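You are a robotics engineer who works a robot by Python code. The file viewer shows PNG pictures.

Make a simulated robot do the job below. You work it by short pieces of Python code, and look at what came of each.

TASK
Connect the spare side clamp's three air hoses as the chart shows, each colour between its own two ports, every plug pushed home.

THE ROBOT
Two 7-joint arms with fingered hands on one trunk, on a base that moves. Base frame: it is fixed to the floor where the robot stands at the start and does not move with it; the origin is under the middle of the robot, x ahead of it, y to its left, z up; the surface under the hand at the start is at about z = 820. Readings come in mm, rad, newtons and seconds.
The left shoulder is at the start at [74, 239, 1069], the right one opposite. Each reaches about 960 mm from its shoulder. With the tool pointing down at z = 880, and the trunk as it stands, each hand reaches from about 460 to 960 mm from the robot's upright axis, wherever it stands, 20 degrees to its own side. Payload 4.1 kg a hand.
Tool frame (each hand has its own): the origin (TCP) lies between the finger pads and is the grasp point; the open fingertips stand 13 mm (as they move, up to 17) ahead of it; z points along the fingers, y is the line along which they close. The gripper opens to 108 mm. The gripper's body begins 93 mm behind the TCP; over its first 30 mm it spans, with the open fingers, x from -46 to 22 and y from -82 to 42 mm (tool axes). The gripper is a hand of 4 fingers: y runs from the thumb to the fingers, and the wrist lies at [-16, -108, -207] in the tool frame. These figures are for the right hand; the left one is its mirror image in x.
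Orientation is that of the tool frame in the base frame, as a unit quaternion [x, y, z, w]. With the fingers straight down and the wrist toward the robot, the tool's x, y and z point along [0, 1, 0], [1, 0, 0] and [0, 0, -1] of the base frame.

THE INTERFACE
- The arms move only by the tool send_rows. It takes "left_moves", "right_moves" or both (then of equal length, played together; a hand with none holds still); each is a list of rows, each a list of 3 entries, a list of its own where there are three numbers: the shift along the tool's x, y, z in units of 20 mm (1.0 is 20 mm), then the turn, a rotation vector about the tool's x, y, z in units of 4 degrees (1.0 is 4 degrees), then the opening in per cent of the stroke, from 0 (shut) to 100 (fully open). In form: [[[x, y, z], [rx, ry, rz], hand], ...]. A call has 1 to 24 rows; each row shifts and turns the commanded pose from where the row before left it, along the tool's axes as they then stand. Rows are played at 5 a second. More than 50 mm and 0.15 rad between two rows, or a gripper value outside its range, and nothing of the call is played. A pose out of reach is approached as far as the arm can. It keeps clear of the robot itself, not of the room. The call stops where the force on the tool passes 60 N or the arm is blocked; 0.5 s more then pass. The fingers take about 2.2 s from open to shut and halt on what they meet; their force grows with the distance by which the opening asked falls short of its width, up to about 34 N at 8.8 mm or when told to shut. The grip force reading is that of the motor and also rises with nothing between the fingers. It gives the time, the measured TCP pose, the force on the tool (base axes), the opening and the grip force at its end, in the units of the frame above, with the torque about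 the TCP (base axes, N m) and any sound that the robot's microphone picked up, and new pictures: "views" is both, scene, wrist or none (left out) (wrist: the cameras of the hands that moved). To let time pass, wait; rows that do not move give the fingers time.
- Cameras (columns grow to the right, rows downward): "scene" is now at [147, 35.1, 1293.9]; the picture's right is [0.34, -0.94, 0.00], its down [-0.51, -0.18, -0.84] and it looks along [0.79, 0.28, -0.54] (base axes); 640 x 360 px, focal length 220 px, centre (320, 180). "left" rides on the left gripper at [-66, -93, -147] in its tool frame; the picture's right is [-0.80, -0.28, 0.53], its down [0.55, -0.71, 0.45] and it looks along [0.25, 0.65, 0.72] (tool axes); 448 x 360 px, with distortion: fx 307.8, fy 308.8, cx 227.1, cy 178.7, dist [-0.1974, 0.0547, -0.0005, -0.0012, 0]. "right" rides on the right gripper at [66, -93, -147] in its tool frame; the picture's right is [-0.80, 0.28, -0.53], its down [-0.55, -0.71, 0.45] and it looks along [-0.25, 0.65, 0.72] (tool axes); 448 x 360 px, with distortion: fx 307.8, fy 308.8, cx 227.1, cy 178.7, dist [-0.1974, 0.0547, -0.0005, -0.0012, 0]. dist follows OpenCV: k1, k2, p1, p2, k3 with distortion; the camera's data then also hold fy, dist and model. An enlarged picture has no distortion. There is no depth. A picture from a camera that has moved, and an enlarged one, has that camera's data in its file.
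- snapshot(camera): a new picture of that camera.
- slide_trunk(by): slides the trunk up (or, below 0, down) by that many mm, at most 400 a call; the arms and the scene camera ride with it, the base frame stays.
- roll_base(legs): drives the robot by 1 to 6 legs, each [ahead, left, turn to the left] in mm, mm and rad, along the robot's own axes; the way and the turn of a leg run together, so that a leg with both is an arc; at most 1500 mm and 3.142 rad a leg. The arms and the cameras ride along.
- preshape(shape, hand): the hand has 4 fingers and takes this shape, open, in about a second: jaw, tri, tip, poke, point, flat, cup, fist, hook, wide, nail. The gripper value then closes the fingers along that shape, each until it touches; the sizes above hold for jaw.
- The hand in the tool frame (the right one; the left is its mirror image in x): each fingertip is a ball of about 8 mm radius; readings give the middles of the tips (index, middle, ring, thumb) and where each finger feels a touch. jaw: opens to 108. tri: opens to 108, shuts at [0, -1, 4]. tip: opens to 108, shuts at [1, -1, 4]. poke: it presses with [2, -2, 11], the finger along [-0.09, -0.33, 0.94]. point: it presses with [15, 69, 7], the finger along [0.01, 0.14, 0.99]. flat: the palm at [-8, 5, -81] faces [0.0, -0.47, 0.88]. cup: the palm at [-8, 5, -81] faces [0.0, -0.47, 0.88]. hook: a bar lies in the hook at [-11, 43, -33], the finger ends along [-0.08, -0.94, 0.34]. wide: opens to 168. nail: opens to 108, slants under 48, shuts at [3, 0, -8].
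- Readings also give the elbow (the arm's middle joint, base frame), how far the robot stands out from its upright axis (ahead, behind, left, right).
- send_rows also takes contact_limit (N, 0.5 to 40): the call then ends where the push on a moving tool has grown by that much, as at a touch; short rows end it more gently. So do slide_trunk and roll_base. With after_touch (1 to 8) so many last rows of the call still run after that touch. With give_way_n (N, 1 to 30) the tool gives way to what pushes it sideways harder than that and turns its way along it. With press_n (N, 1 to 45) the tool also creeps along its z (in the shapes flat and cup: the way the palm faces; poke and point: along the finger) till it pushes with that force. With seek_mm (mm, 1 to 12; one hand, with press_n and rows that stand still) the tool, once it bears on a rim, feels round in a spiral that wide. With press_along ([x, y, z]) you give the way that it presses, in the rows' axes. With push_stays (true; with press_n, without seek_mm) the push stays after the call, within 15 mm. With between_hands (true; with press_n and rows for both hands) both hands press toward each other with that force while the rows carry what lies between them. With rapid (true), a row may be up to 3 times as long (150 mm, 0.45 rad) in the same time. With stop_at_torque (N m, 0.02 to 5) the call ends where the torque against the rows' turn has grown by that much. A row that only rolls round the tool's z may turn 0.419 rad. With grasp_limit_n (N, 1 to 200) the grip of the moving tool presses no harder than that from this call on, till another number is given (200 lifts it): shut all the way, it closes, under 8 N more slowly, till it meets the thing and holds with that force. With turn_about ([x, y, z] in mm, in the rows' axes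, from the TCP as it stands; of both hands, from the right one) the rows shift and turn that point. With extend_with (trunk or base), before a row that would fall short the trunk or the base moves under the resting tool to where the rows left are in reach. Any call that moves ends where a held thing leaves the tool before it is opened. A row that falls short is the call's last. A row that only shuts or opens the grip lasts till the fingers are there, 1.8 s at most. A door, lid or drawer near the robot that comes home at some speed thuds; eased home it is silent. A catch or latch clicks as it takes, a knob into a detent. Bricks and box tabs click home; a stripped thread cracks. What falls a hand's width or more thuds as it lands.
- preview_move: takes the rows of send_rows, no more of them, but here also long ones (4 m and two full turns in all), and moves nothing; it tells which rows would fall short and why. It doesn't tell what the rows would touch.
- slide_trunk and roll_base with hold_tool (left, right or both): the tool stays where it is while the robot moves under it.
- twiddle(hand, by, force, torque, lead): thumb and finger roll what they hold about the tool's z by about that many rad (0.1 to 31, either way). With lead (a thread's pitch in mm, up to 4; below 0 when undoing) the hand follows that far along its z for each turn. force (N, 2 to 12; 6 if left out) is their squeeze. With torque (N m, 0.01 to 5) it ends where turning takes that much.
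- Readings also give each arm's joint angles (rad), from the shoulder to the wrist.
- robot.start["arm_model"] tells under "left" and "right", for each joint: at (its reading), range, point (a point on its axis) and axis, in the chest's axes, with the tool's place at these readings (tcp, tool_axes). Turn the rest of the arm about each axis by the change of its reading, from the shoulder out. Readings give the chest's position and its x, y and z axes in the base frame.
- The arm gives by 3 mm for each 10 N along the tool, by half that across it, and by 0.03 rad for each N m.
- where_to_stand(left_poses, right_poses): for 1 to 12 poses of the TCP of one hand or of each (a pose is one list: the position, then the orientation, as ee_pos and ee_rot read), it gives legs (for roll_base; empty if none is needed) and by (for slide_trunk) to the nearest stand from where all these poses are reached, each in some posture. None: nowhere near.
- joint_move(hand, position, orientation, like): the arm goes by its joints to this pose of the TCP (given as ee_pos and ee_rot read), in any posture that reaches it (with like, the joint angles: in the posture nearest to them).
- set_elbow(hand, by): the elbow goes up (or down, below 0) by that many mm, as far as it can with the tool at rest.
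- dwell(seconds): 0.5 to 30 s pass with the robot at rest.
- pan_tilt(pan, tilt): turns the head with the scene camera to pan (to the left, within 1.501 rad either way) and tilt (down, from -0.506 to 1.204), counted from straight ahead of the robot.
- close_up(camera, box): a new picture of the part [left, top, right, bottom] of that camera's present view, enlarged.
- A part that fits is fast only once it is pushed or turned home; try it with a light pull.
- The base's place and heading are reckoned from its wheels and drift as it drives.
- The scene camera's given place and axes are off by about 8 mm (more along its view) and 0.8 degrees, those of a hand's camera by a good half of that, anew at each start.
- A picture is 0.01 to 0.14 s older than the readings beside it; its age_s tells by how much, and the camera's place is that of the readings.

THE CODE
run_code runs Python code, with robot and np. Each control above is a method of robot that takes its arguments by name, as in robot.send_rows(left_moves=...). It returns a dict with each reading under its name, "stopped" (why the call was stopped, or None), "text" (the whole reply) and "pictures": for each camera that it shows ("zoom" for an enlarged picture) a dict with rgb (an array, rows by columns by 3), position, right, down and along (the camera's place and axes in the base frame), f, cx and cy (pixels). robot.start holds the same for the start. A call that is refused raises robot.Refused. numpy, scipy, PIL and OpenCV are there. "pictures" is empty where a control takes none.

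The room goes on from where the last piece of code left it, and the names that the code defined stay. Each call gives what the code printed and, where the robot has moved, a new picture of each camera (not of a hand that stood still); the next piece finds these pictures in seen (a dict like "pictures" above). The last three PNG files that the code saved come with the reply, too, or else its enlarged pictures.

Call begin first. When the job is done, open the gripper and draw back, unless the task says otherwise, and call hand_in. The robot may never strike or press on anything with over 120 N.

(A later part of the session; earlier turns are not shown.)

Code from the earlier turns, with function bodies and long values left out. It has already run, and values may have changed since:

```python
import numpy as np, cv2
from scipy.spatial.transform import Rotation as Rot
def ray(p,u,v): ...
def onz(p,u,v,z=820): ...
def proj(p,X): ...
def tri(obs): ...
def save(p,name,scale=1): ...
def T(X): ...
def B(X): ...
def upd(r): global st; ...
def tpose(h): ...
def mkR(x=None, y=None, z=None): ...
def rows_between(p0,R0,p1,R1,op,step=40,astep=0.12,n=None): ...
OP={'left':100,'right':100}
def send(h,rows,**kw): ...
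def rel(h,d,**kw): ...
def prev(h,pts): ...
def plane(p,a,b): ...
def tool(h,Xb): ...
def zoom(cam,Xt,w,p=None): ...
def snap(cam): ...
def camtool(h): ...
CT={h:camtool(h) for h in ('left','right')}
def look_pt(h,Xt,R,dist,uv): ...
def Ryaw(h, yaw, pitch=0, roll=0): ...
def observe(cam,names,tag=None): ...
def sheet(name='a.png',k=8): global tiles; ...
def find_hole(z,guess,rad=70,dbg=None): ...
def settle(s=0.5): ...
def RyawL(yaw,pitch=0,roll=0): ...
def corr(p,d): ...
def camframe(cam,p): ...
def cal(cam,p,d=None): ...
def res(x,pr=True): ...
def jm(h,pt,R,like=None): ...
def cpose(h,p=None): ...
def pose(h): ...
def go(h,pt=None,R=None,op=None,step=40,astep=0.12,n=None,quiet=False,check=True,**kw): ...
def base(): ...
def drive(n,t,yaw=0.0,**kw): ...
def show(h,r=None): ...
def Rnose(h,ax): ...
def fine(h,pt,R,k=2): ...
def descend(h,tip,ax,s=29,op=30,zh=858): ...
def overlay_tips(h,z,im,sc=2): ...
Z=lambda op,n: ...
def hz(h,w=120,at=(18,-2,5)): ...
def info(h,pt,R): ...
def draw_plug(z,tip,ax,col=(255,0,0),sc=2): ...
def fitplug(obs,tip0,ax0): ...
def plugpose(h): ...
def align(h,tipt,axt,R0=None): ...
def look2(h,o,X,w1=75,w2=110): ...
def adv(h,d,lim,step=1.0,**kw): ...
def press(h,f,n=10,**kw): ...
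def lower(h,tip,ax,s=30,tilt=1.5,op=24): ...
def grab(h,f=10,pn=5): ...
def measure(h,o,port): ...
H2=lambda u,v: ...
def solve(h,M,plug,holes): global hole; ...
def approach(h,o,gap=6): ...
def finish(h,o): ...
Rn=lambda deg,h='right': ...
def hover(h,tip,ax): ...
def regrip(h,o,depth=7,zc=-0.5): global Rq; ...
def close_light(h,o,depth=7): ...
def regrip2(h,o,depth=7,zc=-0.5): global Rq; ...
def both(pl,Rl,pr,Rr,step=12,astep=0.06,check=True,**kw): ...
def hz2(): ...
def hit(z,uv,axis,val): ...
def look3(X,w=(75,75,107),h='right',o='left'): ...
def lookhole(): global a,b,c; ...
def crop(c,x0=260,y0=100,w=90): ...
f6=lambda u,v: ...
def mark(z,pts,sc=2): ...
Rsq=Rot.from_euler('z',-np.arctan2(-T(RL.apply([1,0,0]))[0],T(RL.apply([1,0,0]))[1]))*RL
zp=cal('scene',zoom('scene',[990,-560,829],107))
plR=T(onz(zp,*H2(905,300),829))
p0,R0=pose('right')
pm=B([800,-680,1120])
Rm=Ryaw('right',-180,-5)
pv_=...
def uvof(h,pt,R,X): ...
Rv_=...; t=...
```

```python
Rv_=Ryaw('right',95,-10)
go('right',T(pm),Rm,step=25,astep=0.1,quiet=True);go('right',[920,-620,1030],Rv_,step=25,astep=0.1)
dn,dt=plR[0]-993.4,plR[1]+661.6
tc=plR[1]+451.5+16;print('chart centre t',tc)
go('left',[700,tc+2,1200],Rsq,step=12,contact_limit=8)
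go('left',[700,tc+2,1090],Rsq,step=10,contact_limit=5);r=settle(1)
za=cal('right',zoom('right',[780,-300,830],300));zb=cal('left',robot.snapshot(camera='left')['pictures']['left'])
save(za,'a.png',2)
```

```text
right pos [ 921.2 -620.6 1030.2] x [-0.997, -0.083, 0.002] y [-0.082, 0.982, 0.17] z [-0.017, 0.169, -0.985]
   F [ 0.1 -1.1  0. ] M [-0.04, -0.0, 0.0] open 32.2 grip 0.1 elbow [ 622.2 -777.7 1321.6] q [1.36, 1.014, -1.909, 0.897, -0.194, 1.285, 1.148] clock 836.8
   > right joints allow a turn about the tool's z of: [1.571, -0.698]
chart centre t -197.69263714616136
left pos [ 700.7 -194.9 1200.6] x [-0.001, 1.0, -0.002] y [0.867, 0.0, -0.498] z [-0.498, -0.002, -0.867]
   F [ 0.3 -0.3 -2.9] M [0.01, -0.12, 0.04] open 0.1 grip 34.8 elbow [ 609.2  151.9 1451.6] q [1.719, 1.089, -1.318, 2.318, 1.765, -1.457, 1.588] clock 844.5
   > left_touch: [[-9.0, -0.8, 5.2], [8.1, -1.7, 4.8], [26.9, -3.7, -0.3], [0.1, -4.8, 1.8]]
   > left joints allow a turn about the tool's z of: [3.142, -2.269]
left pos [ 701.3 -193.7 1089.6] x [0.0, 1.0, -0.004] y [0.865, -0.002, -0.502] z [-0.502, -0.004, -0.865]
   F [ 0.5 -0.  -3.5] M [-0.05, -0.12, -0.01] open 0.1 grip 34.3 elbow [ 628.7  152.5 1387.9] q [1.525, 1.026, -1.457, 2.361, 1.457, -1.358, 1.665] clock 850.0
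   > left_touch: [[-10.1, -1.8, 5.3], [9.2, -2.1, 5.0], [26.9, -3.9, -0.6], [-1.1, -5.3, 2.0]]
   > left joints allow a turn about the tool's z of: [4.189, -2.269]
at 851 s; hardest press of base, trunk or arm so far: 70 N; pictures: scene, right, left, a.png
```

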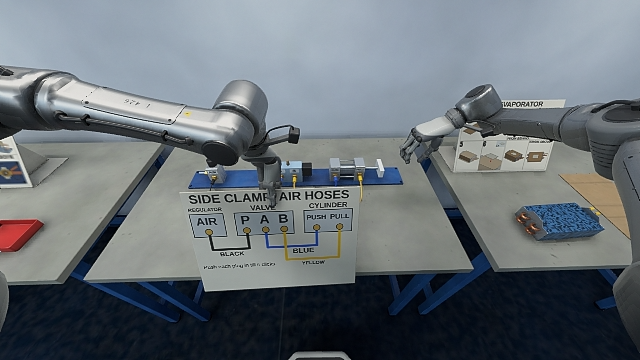

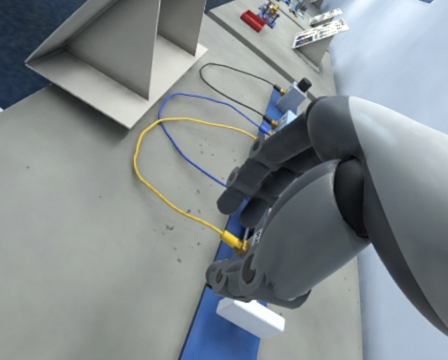

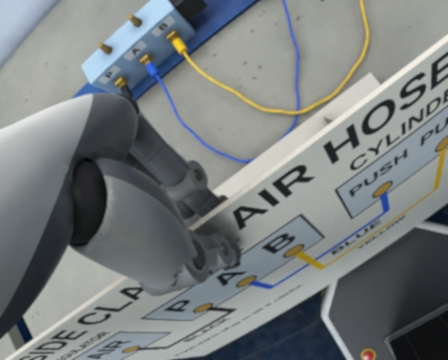

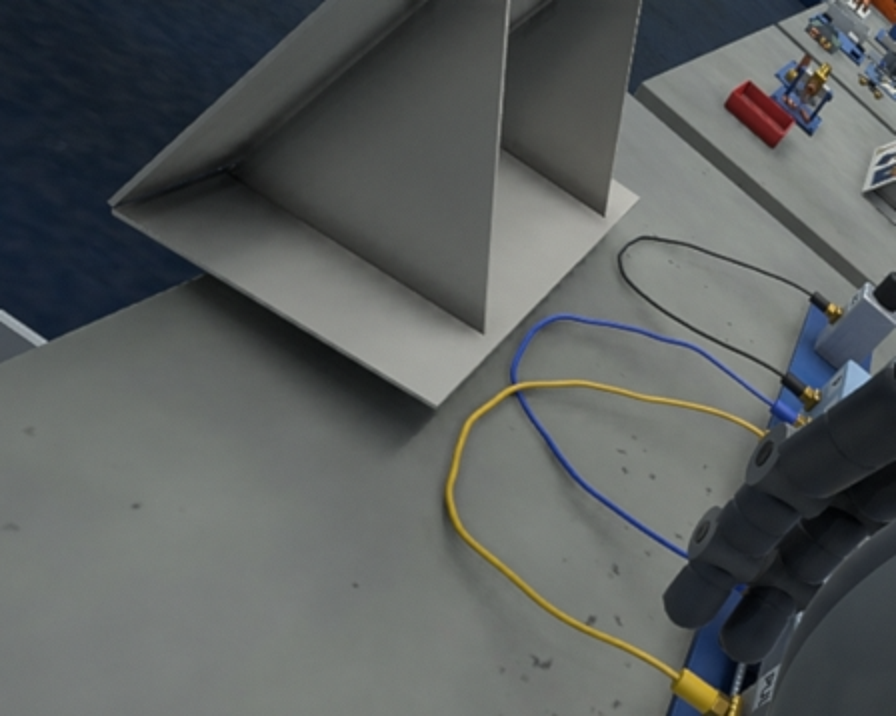

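```python
go('left',[698,tc+2,1066],Rsq,step=3,contact_limit=3);r=settle(1);show('left',r)
go('left',[698,tc+2,1058.5],Rsq,step=1.5,contact_limit=3,check=False);r=settle(1);show('left',r)
def lookc(X=[800,-280,830],w=260):
    za=cal('right',zoom('right',X,w));zb=cal('left',robot.close_up(camera='left',box=[120,0,420,240])['pictures']['zoom'])
    save(np.hstack([za['rgb'],cv2.resize(np.asarray(zb['rgb']),za['rgb'].shape[1::-1])]),'a.png',2);return za,zb
za,zb=lookc()
```

```text
left pos [ 696.1 -196.7 1065.1] x [-0.0, 1.0, -0.006] y [0.869, -0.003, -0.495] z [-0.495, -0.005, -0.869]
   F [ 0.3  0.1 -2.3] M [-0.05, -0.12, 0.02] open 0.1 grip 34.0 elbow [ 633.7  154.  1370.6] q [1.48, 1.005, -1.487, 2.372, 1.374, -1.347, 1.696] clock 853.3
   > left_touch: [[-10.0, -1.3, 4.6], [8.5, -2.3, 5.2], [27.2, -4.2, -0.1], [-1.1, -4.7, 2.5]]
   > left joints allow a turn about the tool's z of: [4.189, -2.269]
left pos [ 696.2 -196.4 1064.9] x [-0.0, 1.0, -0.006] y [0.869, -0.003, -0.494] z [-0.494, -0.006, -0.869]
   F [ 0.6  0.2 -2.1] M [-0.05, -0.07, -0.01] open 0.1 grip 33.7 elbow [ 633.7  154.  1370.6] q [1.478, 1.007, -1.487, 2.372, 1.372, -1.347, 1.696] clock 854.3
   > left_mean force: [-0.14, 0.22, -2.46]
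   > left_touch: [[-9.8, -1.1, 5.2], [9.0, -2.1, 4.6], [27.2, -3.5, 0.4], [-1.4, -4.9, 2.5]]
left pos [ 698.2 -196.9 1062.8] x [0.008, 1.0, -0.001] y [0.866, -0.007, -0.499] z [-0.499, 0.004, -0.866]
   F [-0.6  0.2 -1.4] M [-0.14, -0.05, 0.0] open 0.1 grip 34.1 elbow [ 633.9  148.  1365.6] q [1.475, 0.998, -1.491, 2.36, 1.375, -1.347, 1.682] clock 856.1
   STOPPED stopped in row 5 (left hand): the force on the tool changed by as much as was asked; the commanded pose now li
   > left_touch: [[-9.4, -0.8, 4.7], [9.2, -2.2, 5.5], [26.6, -3.5, -0.4], [-0.8, -4.8, 1.9]]
   > left joints allow a turn about the tool's z of: [4.189, -2.269]
left pos [ 698.3 -195.8 1061.9] x [0.008, 1.0, -0.001] y [0.867, -0.008, -0.499] z [-0.499, 0.003, -0.867]
   F [ 0.3 -0.2 -0.6] M [-0.13, -0.08, 0.01] open 0.1 grip 34.4 elbow [ 636.5  151.9 1368.2] q [1.475, 0.998, -1.491, 2.363, 1.374, -1.349, 1.684] clock 857.1
   > left_mean force: [0.41, -0.24, -0.6]
   > left_touch: [[-8.8, -1.4, 5.0], [9.2, -2.8, 4.5], [26.5, -3.0, 0.1], [-1.8, -5.0, 1.9]]
at 857 s; hardest press of base, trunk or arm so far: 70 N; pictures: scene, left, a.png
```

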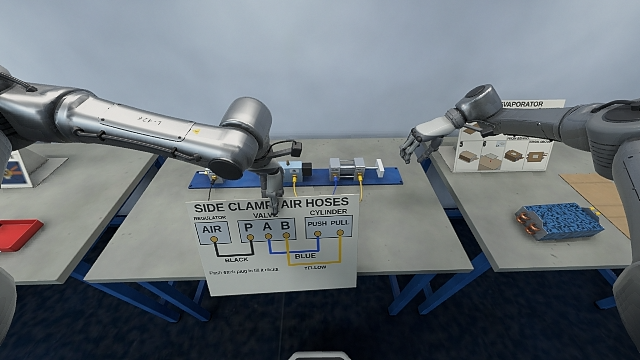

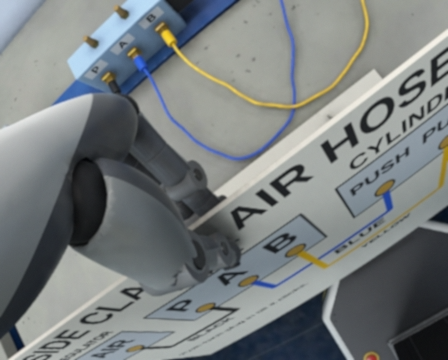

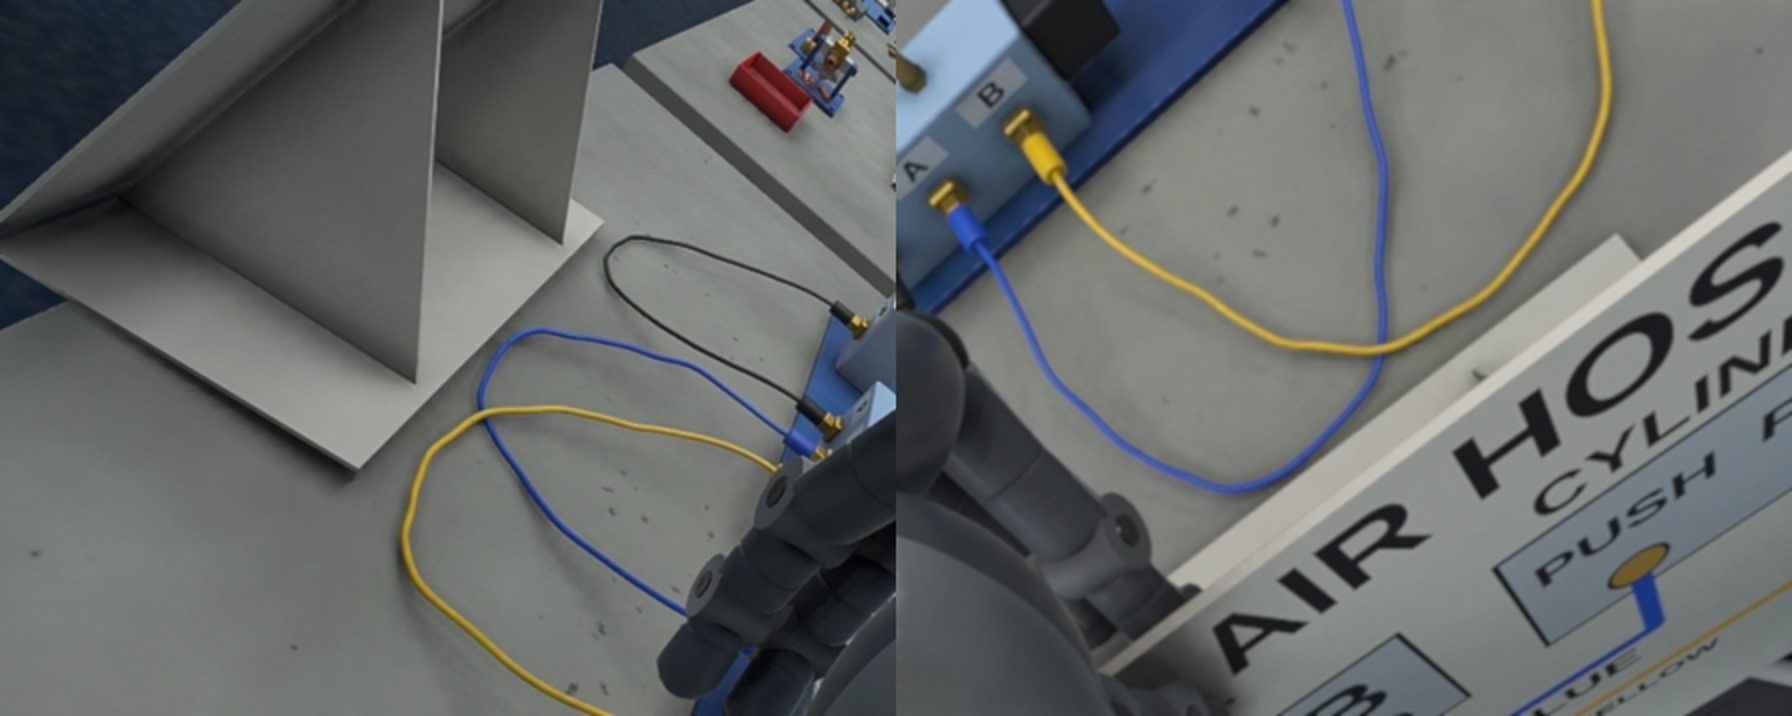

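```python
go('left',[698,tc+2,1056.5],Rsq,step=1.0,contact_limit=5,check=False);r=settle(1);show('left',r)
za,zb=lookc([740,-330,825],160)
```

```text
left pos [ 698.  -196.6 1061.2] x [-0.001, 1.0, -0.001] y [0.866, 0.0, -0.5] z [-0.5, -0.002, -0.866]
   F [-0.1  0.8 -1. ] M [-0.08, -0.06, 0.02] open 0.1 grip 33.8 elbow [ 634.   151.  1364.8] q [1.471, 0.997, -1.491, 2.361, 1.37, -1.347, 1.693] clock 858.8
   STOPPED stopped in row 6 (left hand): the force on the tool changed by as much as was asked; the commanded pose now li
   > left_touch: [[-9.2, -0.9, 4.7], [8.7, -1.8, 4.9], [26.6, -4.3, -0.2], [-0.4, -5.1, 3.0]]
   > left joints allow a turn about the tool's z of: [4.363, -2.269]
left pos [ 697.9 -196.7 1061.3] x [-0.001, 1.0, -0.001] y [0.866, 0.0, -0.499] z [-0.499, -0.001, -0.866]
   F [ 0.3  0.6 -2. ] M [-0.12, -0.06, -0.03] open 0.1 grip 34.5 elbow [ 634.   151.  1364.8] q [1.471, 0.997, -1.491, 2.361, 1.368, -1.347, 1.693] clock 859.8
   > left_mean force: [-0.15, 0.61, -1.15]
   > left_touch: [[-9.5, -1.3, 5.2], [9.9, -2.3, 5.3], [26.7, -4.7, -0.7], [-0.4, -4.9, 3.5]]
at 860 s; hardest press of base, trunk or arm so far: 70 N; pictures: scene, a.png
```

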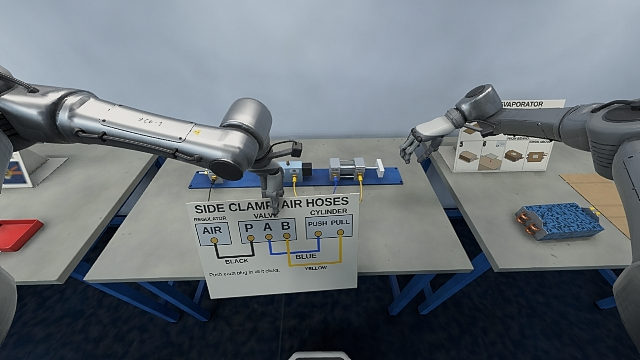

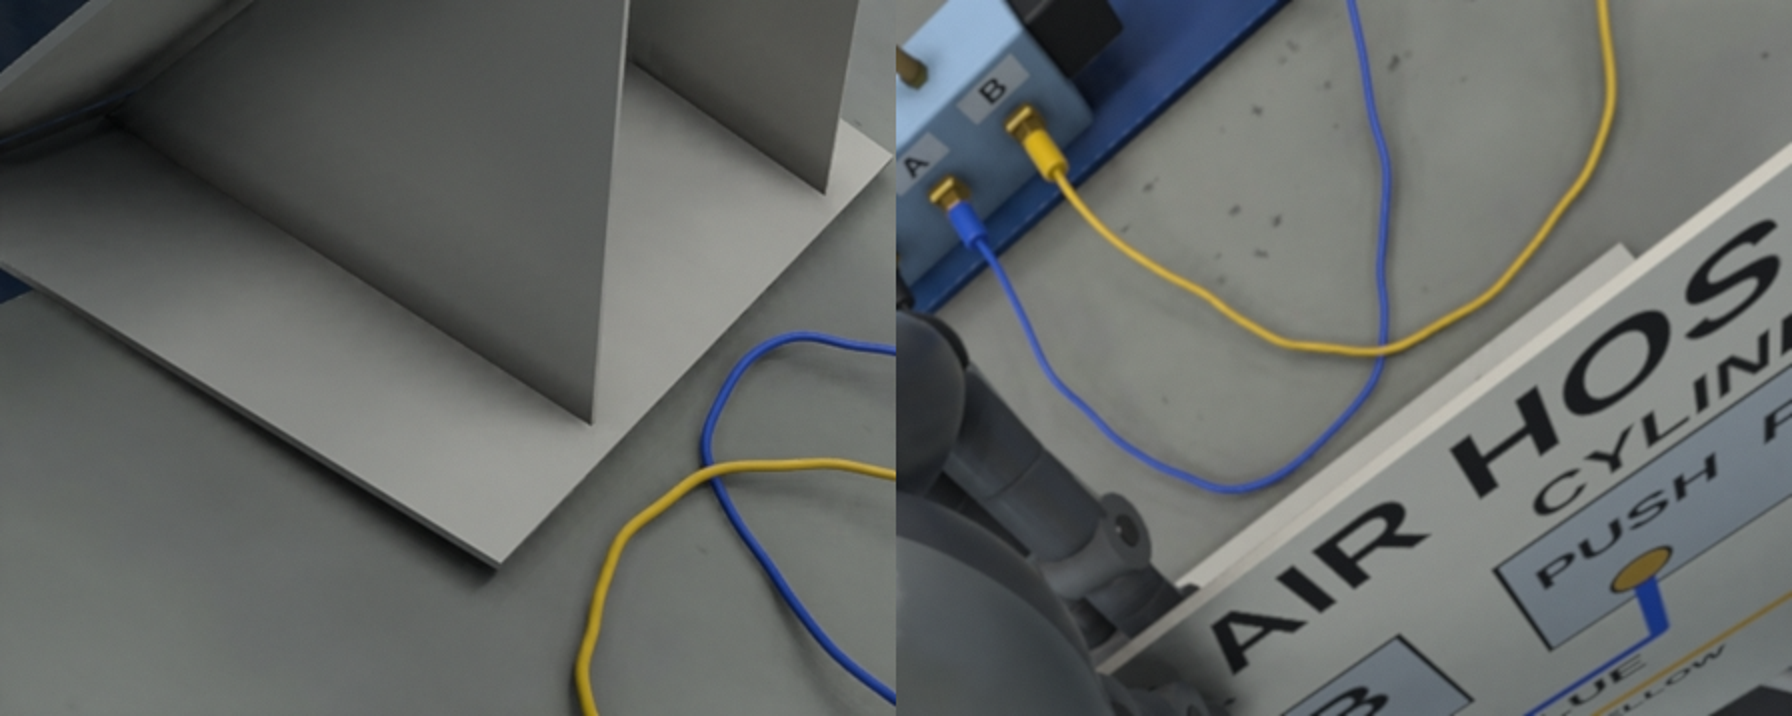

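```python
def pitch(deg,piv,lim=6,dz=0):
    p,R=pose('left');Q=Rot.from_rotvec(B(np.array([0,np.radians(deg),0])));c=B(piv)
    go('left',T(c+Q.apply(p-c))+[0,0,dz],Q*R,step=1.5,contact_limit=lim,check=False);r=settle(1);show('left',r)
pitch(2.5,[642,tc,821])
za,zb=lookc([740,-330,825],160)
```

```text
left pos [ 709.6 -196.6 1057. ] x [-0.002, 1.0, -0.007] y [0.844, -0.002, -0.536] z [-0.536, -0.007, -0.844]
   F [ 0.2 -0.5 -0.4] M [-0.08, -0.09, 0.0] open 0.1 grip 34.2 elbow [ 635.9  145.1 1360.7] q [1.466, 0.984, -1.484, 2.293, 1.428, -1.337, 1.627] clock 861.8
   > left_touch: [[-9.7, -0.7, 5.2], [8.9, -2.3, 5.5], [26.3, -3.5, 0.6], [-0.7, -5.5, 2.4]]
   > left joints allow a turn about the tool's z of: [4.189, -2.269]
left pos [ 709.7 -196.5 1056.9] x [-0.002, 1.0, -0.007] y [0.845, -0.002, -0.535] z [-0.535, -0.007, -0.845]
   F [0.8 0.4 0.6] M [-0.1, -0.02, 0.01] open 0.1 grip 34.0 elbow [ 635.9  145.1 1360.7] q [1.466, 0.984, -1.484, 2.293, 1.426, -1.337, 1.628] clock 862.8
   > left_mean force: [0.66, -0.03, 0.3]
   > left_touch: [[-9.0, -1.0, 4.5], [9.0, -2.1, 4.6], [26.6, -4.2, -0.2], [-0.8, -5.1, 2.8]]
at 863 s; hardest press of base, trunk or arm so far: 70 N; pictures: scene, left, a.png
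```

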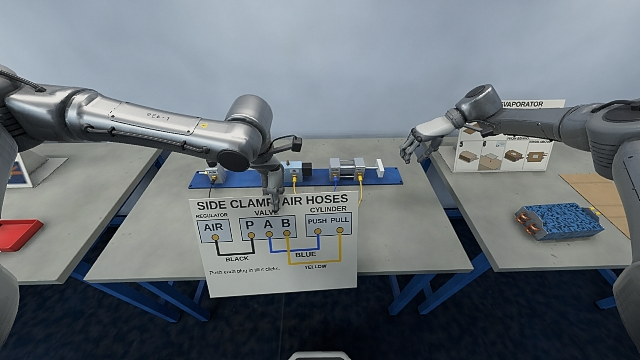

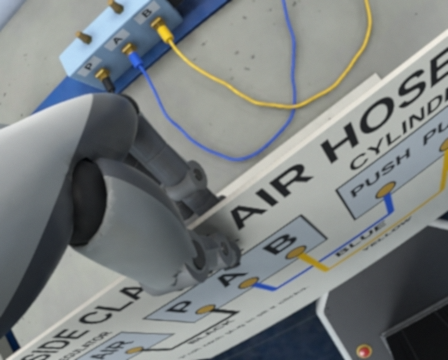

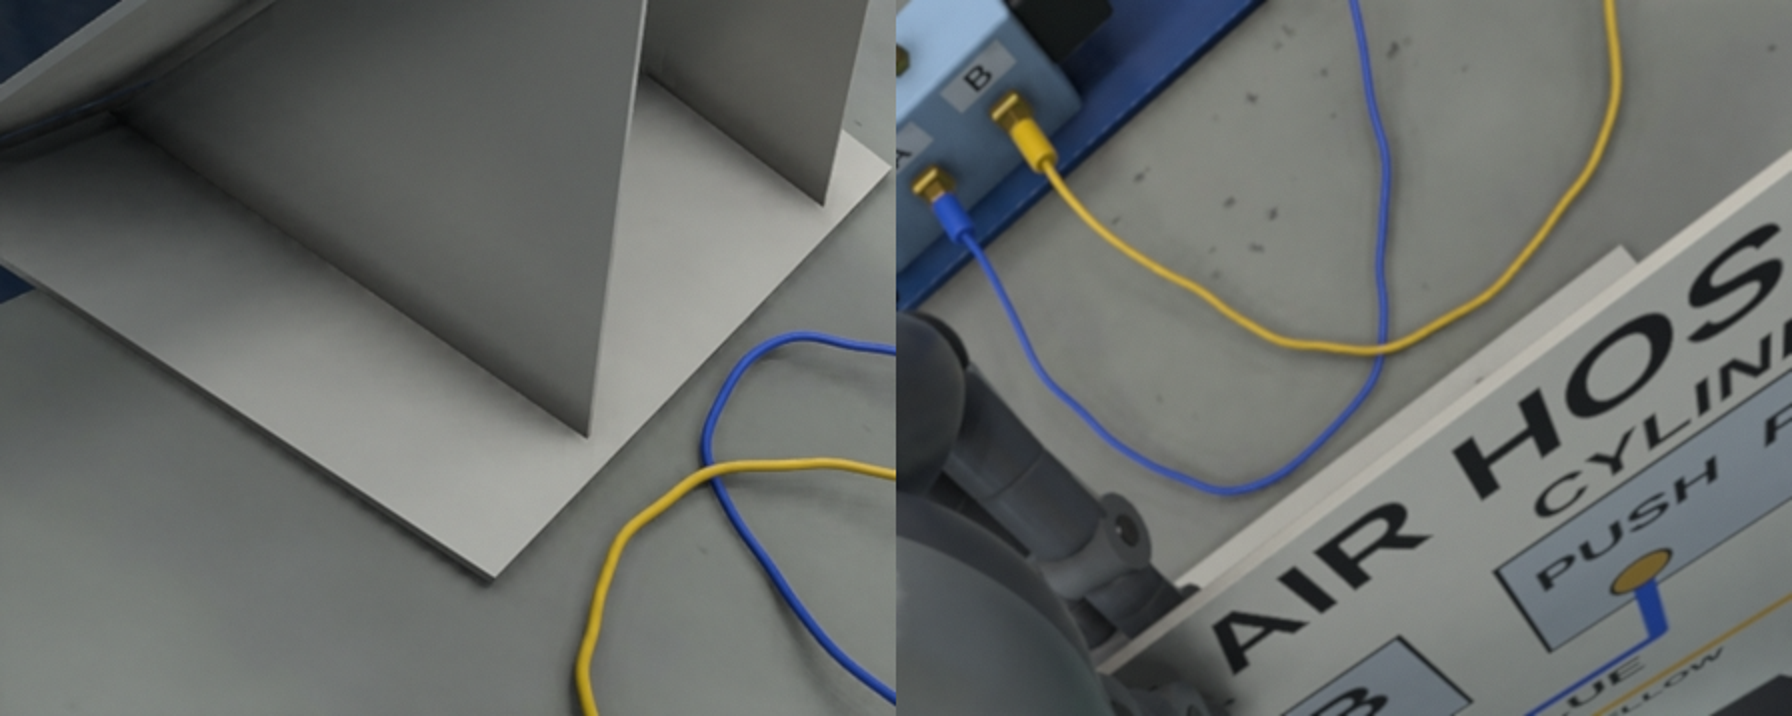

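```python
def slide(d,dz=0,lim=6):
    p,R=pose('left');n=int(np.ceil(abs(d)/4))
    rows=[[list(map(float,R.inv().apply(B(np.array([d,0,dz])))/n/20)),[0,0,0],0.0]]*n
    r=send('left',rows,contact_limit=lim);show('left',r);r=settle(1);print('mean',T(r['left_mean force']))
slide(45,-0.5)
za,zb=lookc([820,-280,830],240)
```

```text
left pos [ 752.9 -195.8 1056.8] x [-0.001, 1.0, -0.006] y [0.843, -0.002, -0.538] z [-0.538, -0.006, -0.843]
   F [-0.9 -0.3 -2.4] M [-0.03, 0.0, 0.0] open 0.1 grip 33.7 elbow [ 643.6  134.2 1359.8] q [1.47, 0.951, -1.473, 2.15, 1.461, -1.335, 1.513] clock 865.7
   > left_touch: [[-8.7, -1.7, 4.4], [9.3, -3.0, 4.7], [26.9, -3.7, 0.5], [-0.9, -4.4, 2.8]]
   > left joints allow a turn about the tool's z of: [3.142, -2.443]
mean [-0.3  0.2 -2.3]
at 867 s; hardest press of base, trunk or arm so far: 70 N; pictures: scene, left, a.png
```

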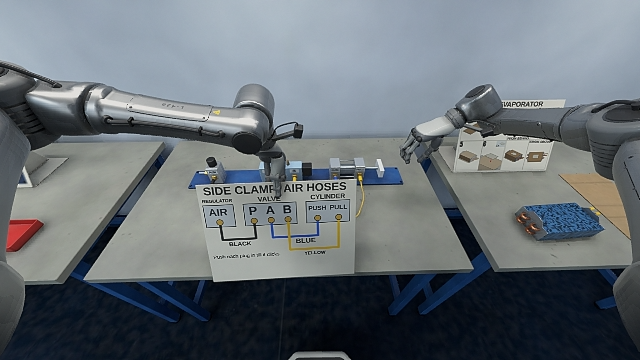

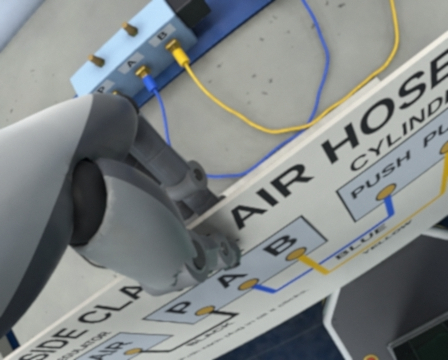

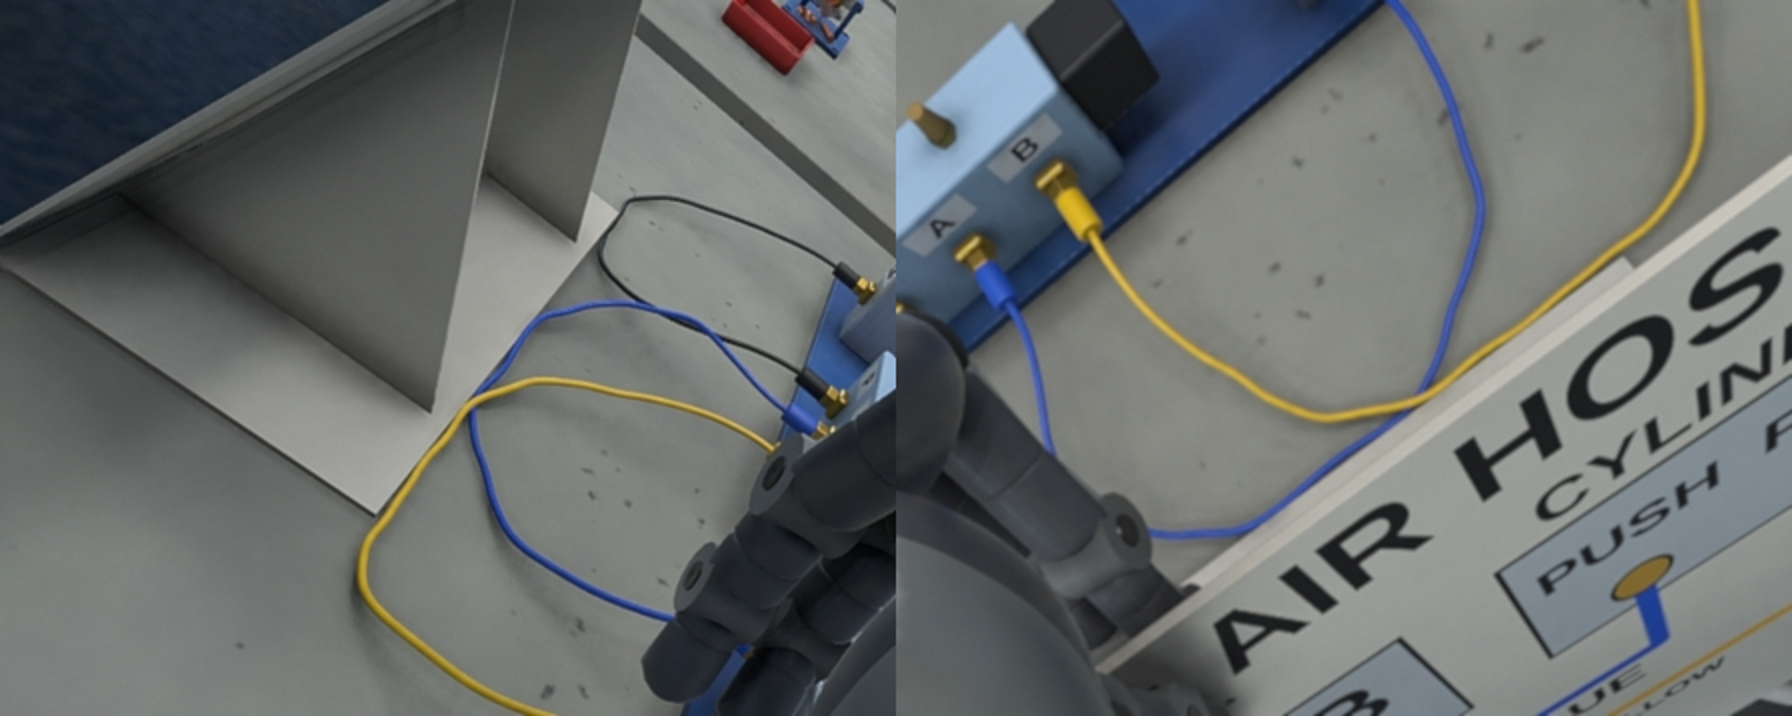

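```python
slide(55,-1.0)
za,zb=lookc([860,-280,835],240)
```

```text
left pos [ 776.1 -196.9 1059.3] x [-0.001, 1.0, -0.006] y [0.844, -0.003, -0.536] z [-0.536, -0.006, -0.844]
   F [-1.7  0.4  1.7] M [-0.11, -0.02, -0.04] open 0.1 grip 33.8 elbow [ 651.9  127.5 1357.3] q [1.473, 0.927, -1.464, 2.07, 1.48, -1.337, 1.456] clock 868.7
   STOPPED stopped in row 7 (left hand): the force on the tool changed by as much as was asked; the commanded pose now li
   > left_touch: [[-8.7, -1.9, 4.3], [8.6, -2.3, 3.7], [27.3, -3.2, 0.0], [-1.0, -5.0, 3.5]]
   > left joints allow a turn about the tool's z of: [2.793, -2.443]
mean [-1.6  0.   2.7]
at 870 s; hardest press of base, trunk or arm so far: 70 N; pictures: scene, left, a.png
```

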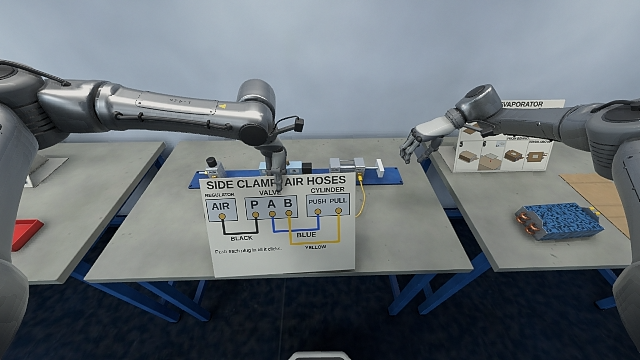

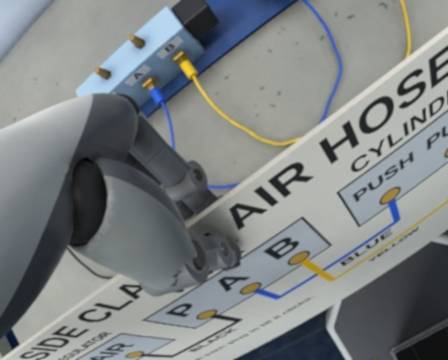

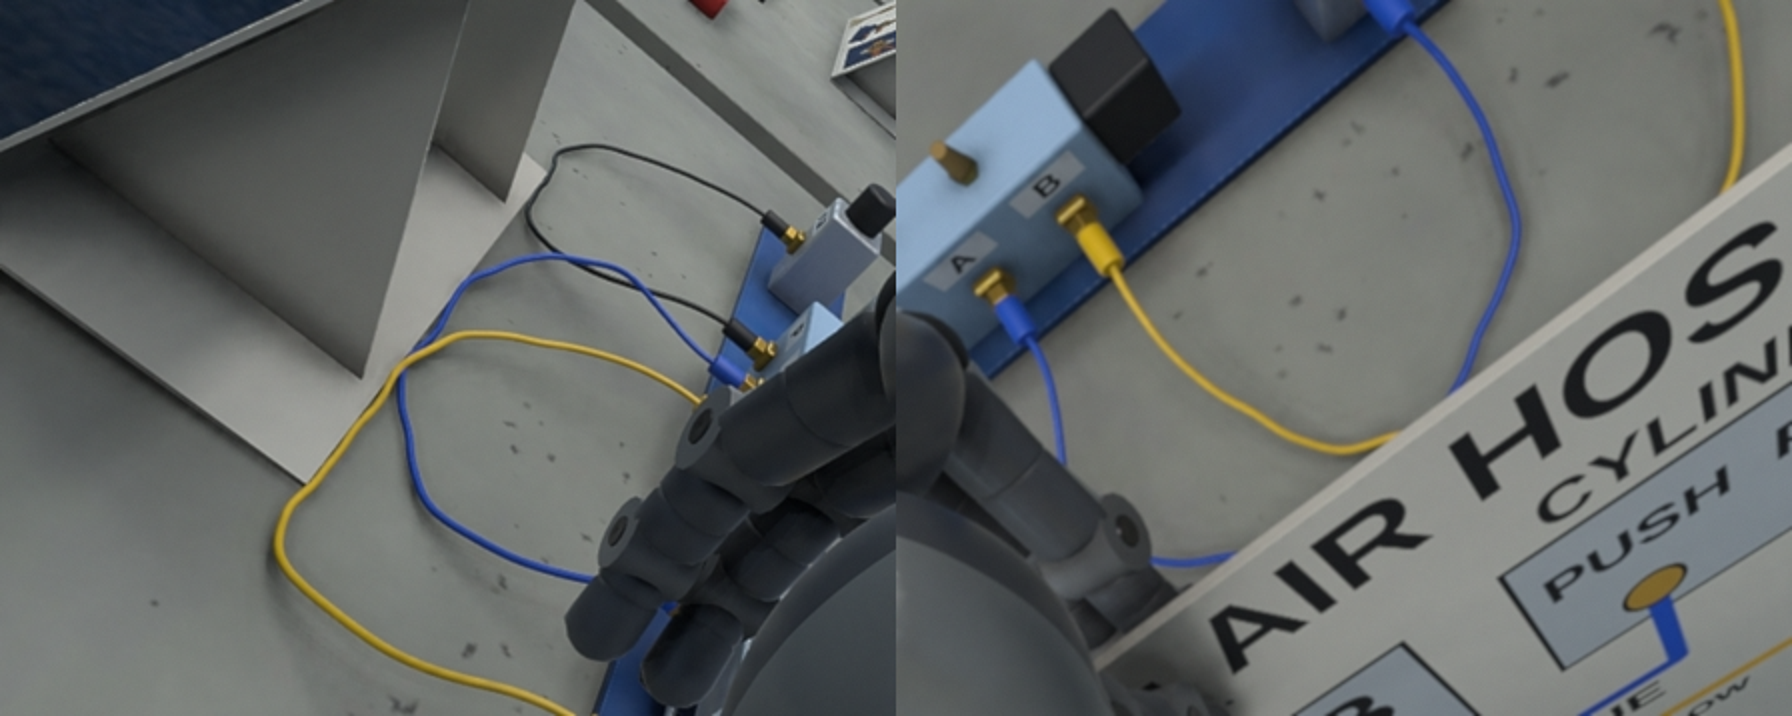

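```python
p,R=pose('left')
r=send('left',[[list(map(float,R.inv().apply(B(np.array([-2,0,2.5])))/2/20)),[0,0,0],0.0]]*2);r=settle(1);show('left',r)
slide(40,0)
za,zb=lookc([860,-280,835],240)
```

```text
left pos [ 774.1 -196.8 1059.1] x [-0.001, 1.0, -0.004] y [0.844, -0.001, -0.536] z [-0.536, -0.004, -0.844]
   F [ 0.   0.5 -3.2] M [-0.05, -0.06, -0.02] open 0.1 grip 33.7 elbow [ 647.4  127.4 1360.8] q [1.473, 0.93, -1.464, 2.079, 1.478, -1.339, 1.463] clock 871.7
   > left_mean force: [-0.36, -0.26, -2.75]
   > left_touch: [[-9.2, -0.8, 4.9], [8.8, -2.3, 4.3], [27.1, -3.8, 0.3], [-1.2, -4.5, 3.2]]
left pos [ 793.8 -197.2 1060.2] x [0.0, 1.0, -0.005] y [0.843, -0.003, -0.538] z [-0.538, -0.004, -0.843]
   F [-1.2  1.   1.2] M [-0.07, -0.04, -0.04] open 0.1 grip 34.4 elbow [ 655.5  123.2 1360.2] q [1.475, 0.904, -1.457, 2.0, 1.496, -1.342, 1.405] clock 873.7
   STOPPED stopped in row 7 (left hand): the force on the tool changed by as much as was asked; the commanded pose now li
   > left_touch: [[-8.9, -2.0, 4.1], [9.5, -3.5, 3.2], [26.2, -2.6, -0.5], [-1.5, -4.8, 3.1]]
   > left joints allow a turn about the tool's z of: [2.443, -2.269]
mean [-1.5 -0.6  1.8]
at 875 s; hardest press of base, trunk or arm so far: 70 N; pictures: scene, left, a.png
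```

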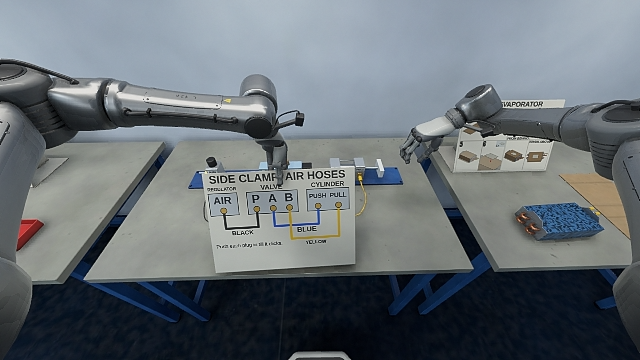

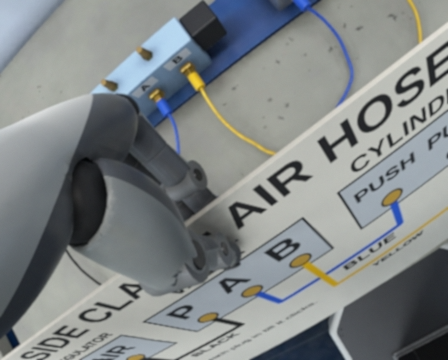

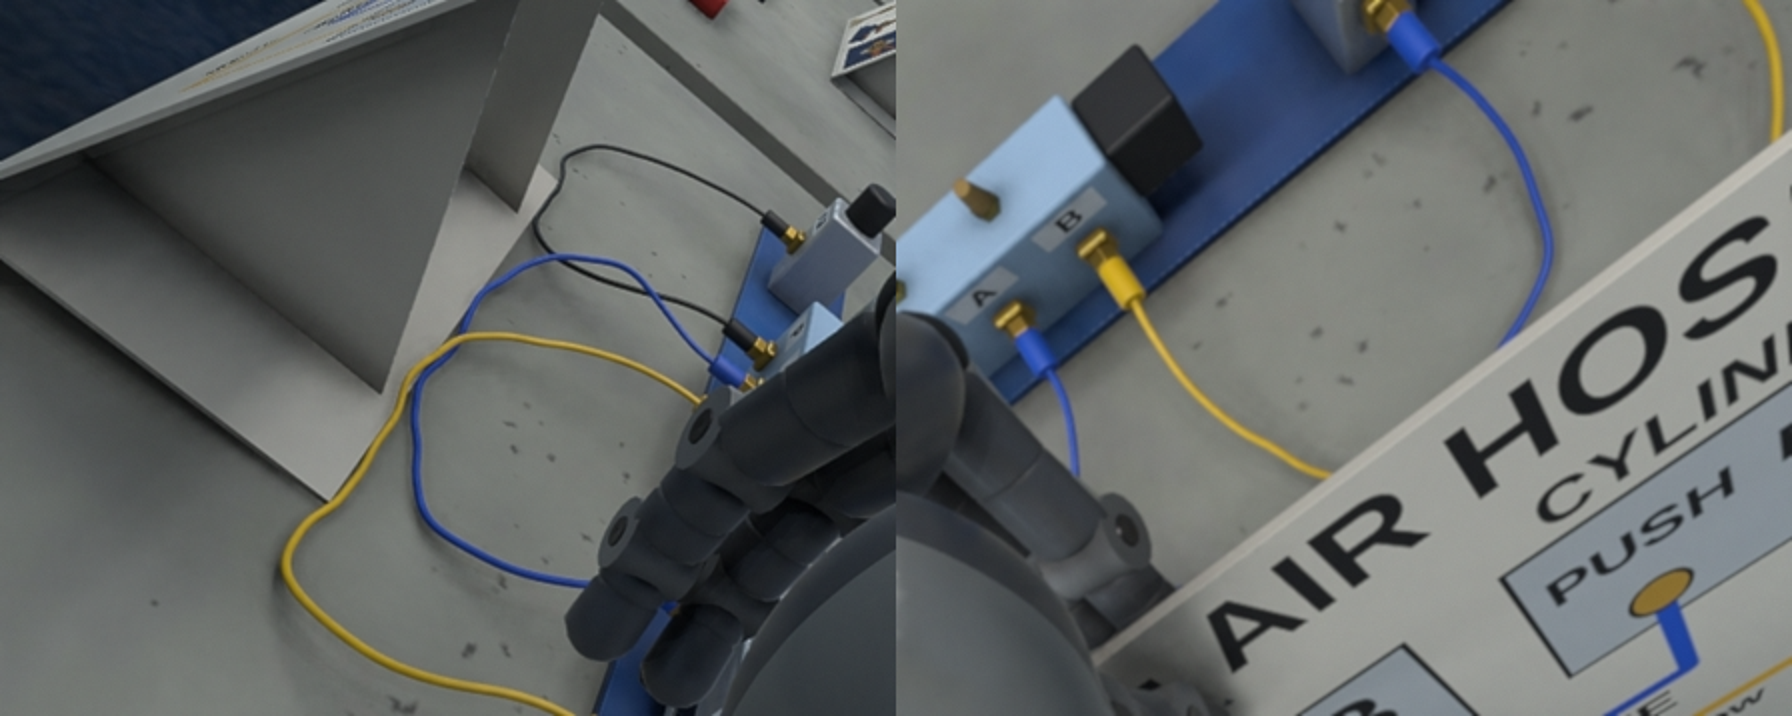

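```python
go('left',[774,tc+1,1058],Rsq,step=2,contact_limit=6,check=False);r=settle(1);show('left',r)
za,zb=lookc([740,-380,835],200)
```

```text
left pos [ 775.8 -196.7 1057.6] x [-0.001, 1.0, 0.001] y [0.87, 0.002, -0.492] z [-0.492, 0.0, -0.87]
   F [-0.8 -0.4 -1.3] M [-0.02, -0.08, 0.01] open 0.1 grip 34.3 elbow [ 647.   130.2 1357.1] q [1.463, 0.934, -1.47, 2.11, 1.407, -1.337, 1.499] clock 877.4
   > left_touch: [[-9.2, -1.0, 4.7], [8.7, -2.4, 3.9], [26.5, -2.8, -0.2], [-0.8, -4.9, 2.7]]
   > left joints allow a turn about the tool's z of: [2.967, -2.443]
left pos [ 775.9 -196.8 1057.6] x [-0.001, 1.0, 0.001] y [0.87, 0.001, -0.492] z [-0.492, 0.0, -0.87]
   F [-0.9 -0.7 -1.4] M [-0.03, -0.04, -0.03] open 0.1 grip 34.1 elbow [ 647.   130.2 1357.1] q [1.463, 0.934, -1.47, 2.11, 1.407, -1.337, 1.499] clock 878.4
   > left_mean force: [-0.33, -0.32, -2.1]
   > left_touch: [[-8.8, -1.1, 3.7], [8.3, -2.3, 4.1], [27.5, -2.5, -0.5], [-1.1, -4.9, 3.3]]
at 878 s; hardest press of base, trunk or arm so far: 70 N; pictures: scene, left, a.png
```

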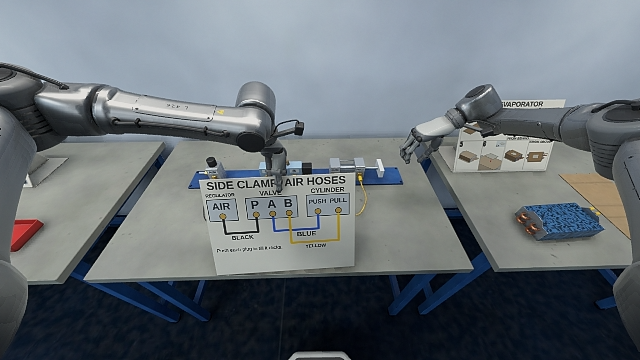

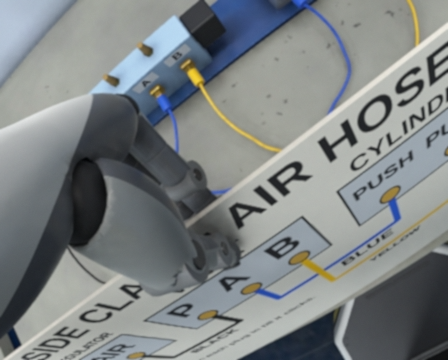

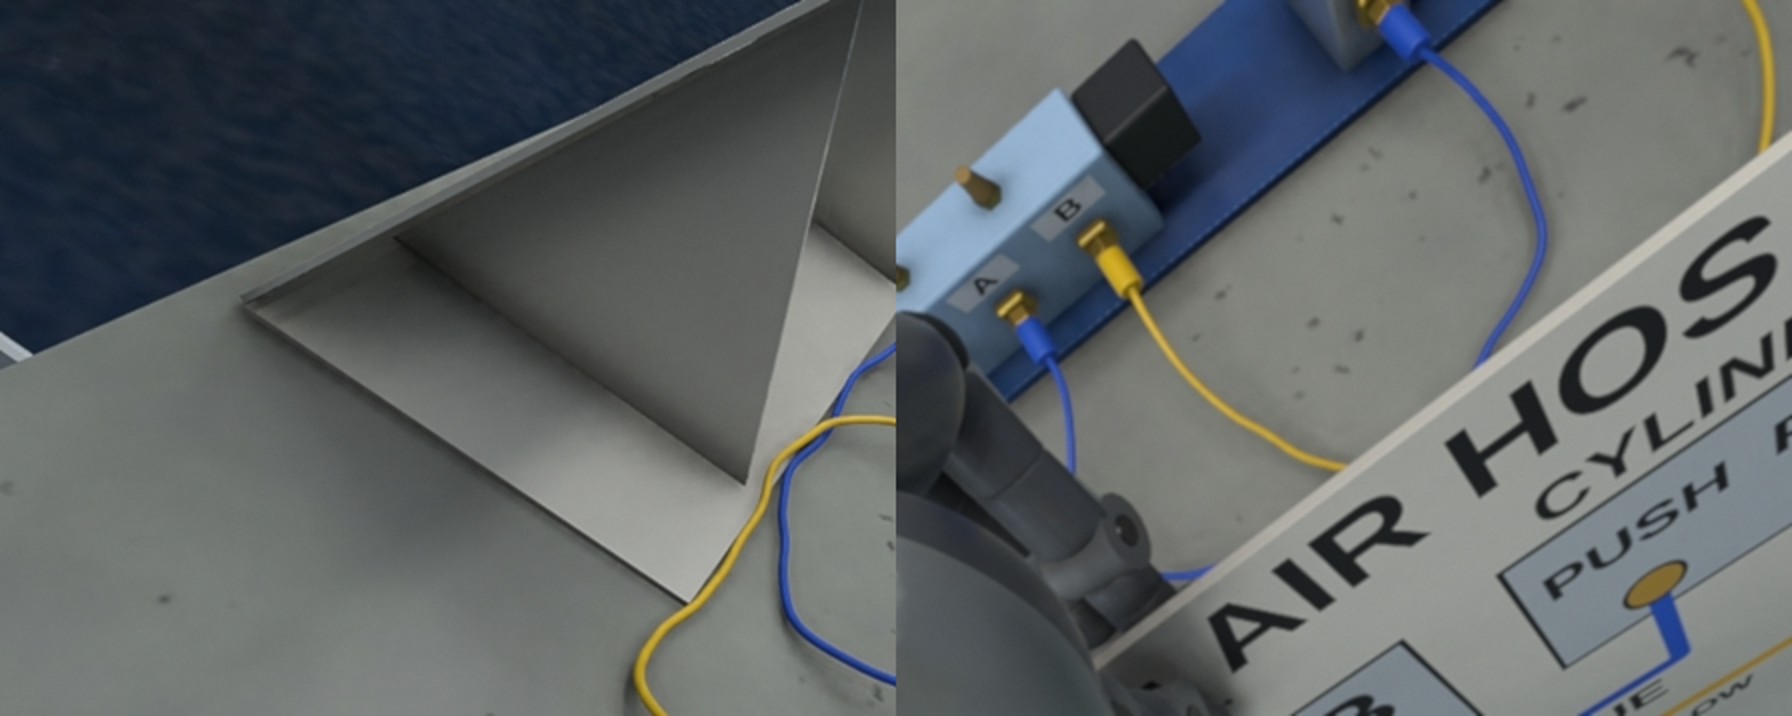

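```python
p,R=pose('left')
send('left',[[list(map(float,R.inv().apply(np.array([0,0,-1.5]))/20)),[0,0,0],0.0]]);r=settle(0.5);show('left',r)
for o in (8,20,60): r=send('left',Z(o,2))
OP['left']=60;r=settle();show('left',r)
p,R=pose('left');go('left',T(p-R.apply([0,0,90])),step=10,contact_limit=3)
zs=cal('scene',zoom('scene',[720,-200,900],260));save(zs,'b.png',2)
za,zb=lookc([740,-380,835],200)
```

```text
left pos [ 775.8 -196.8 1057.3] x [-0.001, 1.0, 0.001] y [0.87, 0.001, -0.493] z [-0.493, 0.0, -0.87]
   F [-1.3 -1.3  2.1] M [-0.03, -0.01, 0.0] open 0.1 grip 34.4 elbow [ 647.   130.2 1357.1] q [1.463, 0.934, -1.47, 2.108, 1.407, -1.337, 1.497] clock 879.6
   > left_mean force: [-1.56, -1.11, 1.2]
   > left_touch: [[-10.0, -2.3, 3.6], [8.2, -2.4, 3.7], [27.3, -3.4, -0.4], [-0.9, -5.6, 3.3]]
left pos [ 776.7 -197.8 1057.7] x [-0.0, 1.0, 0.002] y [0.87, 0.001, -0.494] z [-0.494, 0.002, -0.87]
   F [ 0.   0.  -0.1] M [-0.02, -0.02, 0.01] open 62.0 grip 0.1 elbow [ 647.2  131.5 1354.8] q [1.464, 0.934, -1.47, 2.108, 1.41, -1.339, 1.497] clock 884.9
   > left_mean force: [0.13, 0.19, -0.16]
left pos [ 820.3 -196.1 1134.8] x [-0.002, 1.0, -0.0] y [0.87, 0.002, -0.493] z [-0.493, -0.001, -0.87]
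   F [-0.1  0.3  0.2] M [0.02, 0.01, -0.03] open 62.0 grip 0.1 elbow [ 648.6  117.7 1393.7] q [1.573, 0.925, -1.382, 1.951, 1.581, -1.426, 1.353] clock 888.9
   > left joints allow a turn about the tool's z of: [2.443, -2.094]
at 889 s; hardest press of base, trunk or arm so far: 70 N; pictures: scene, left, b.png, a.png
```

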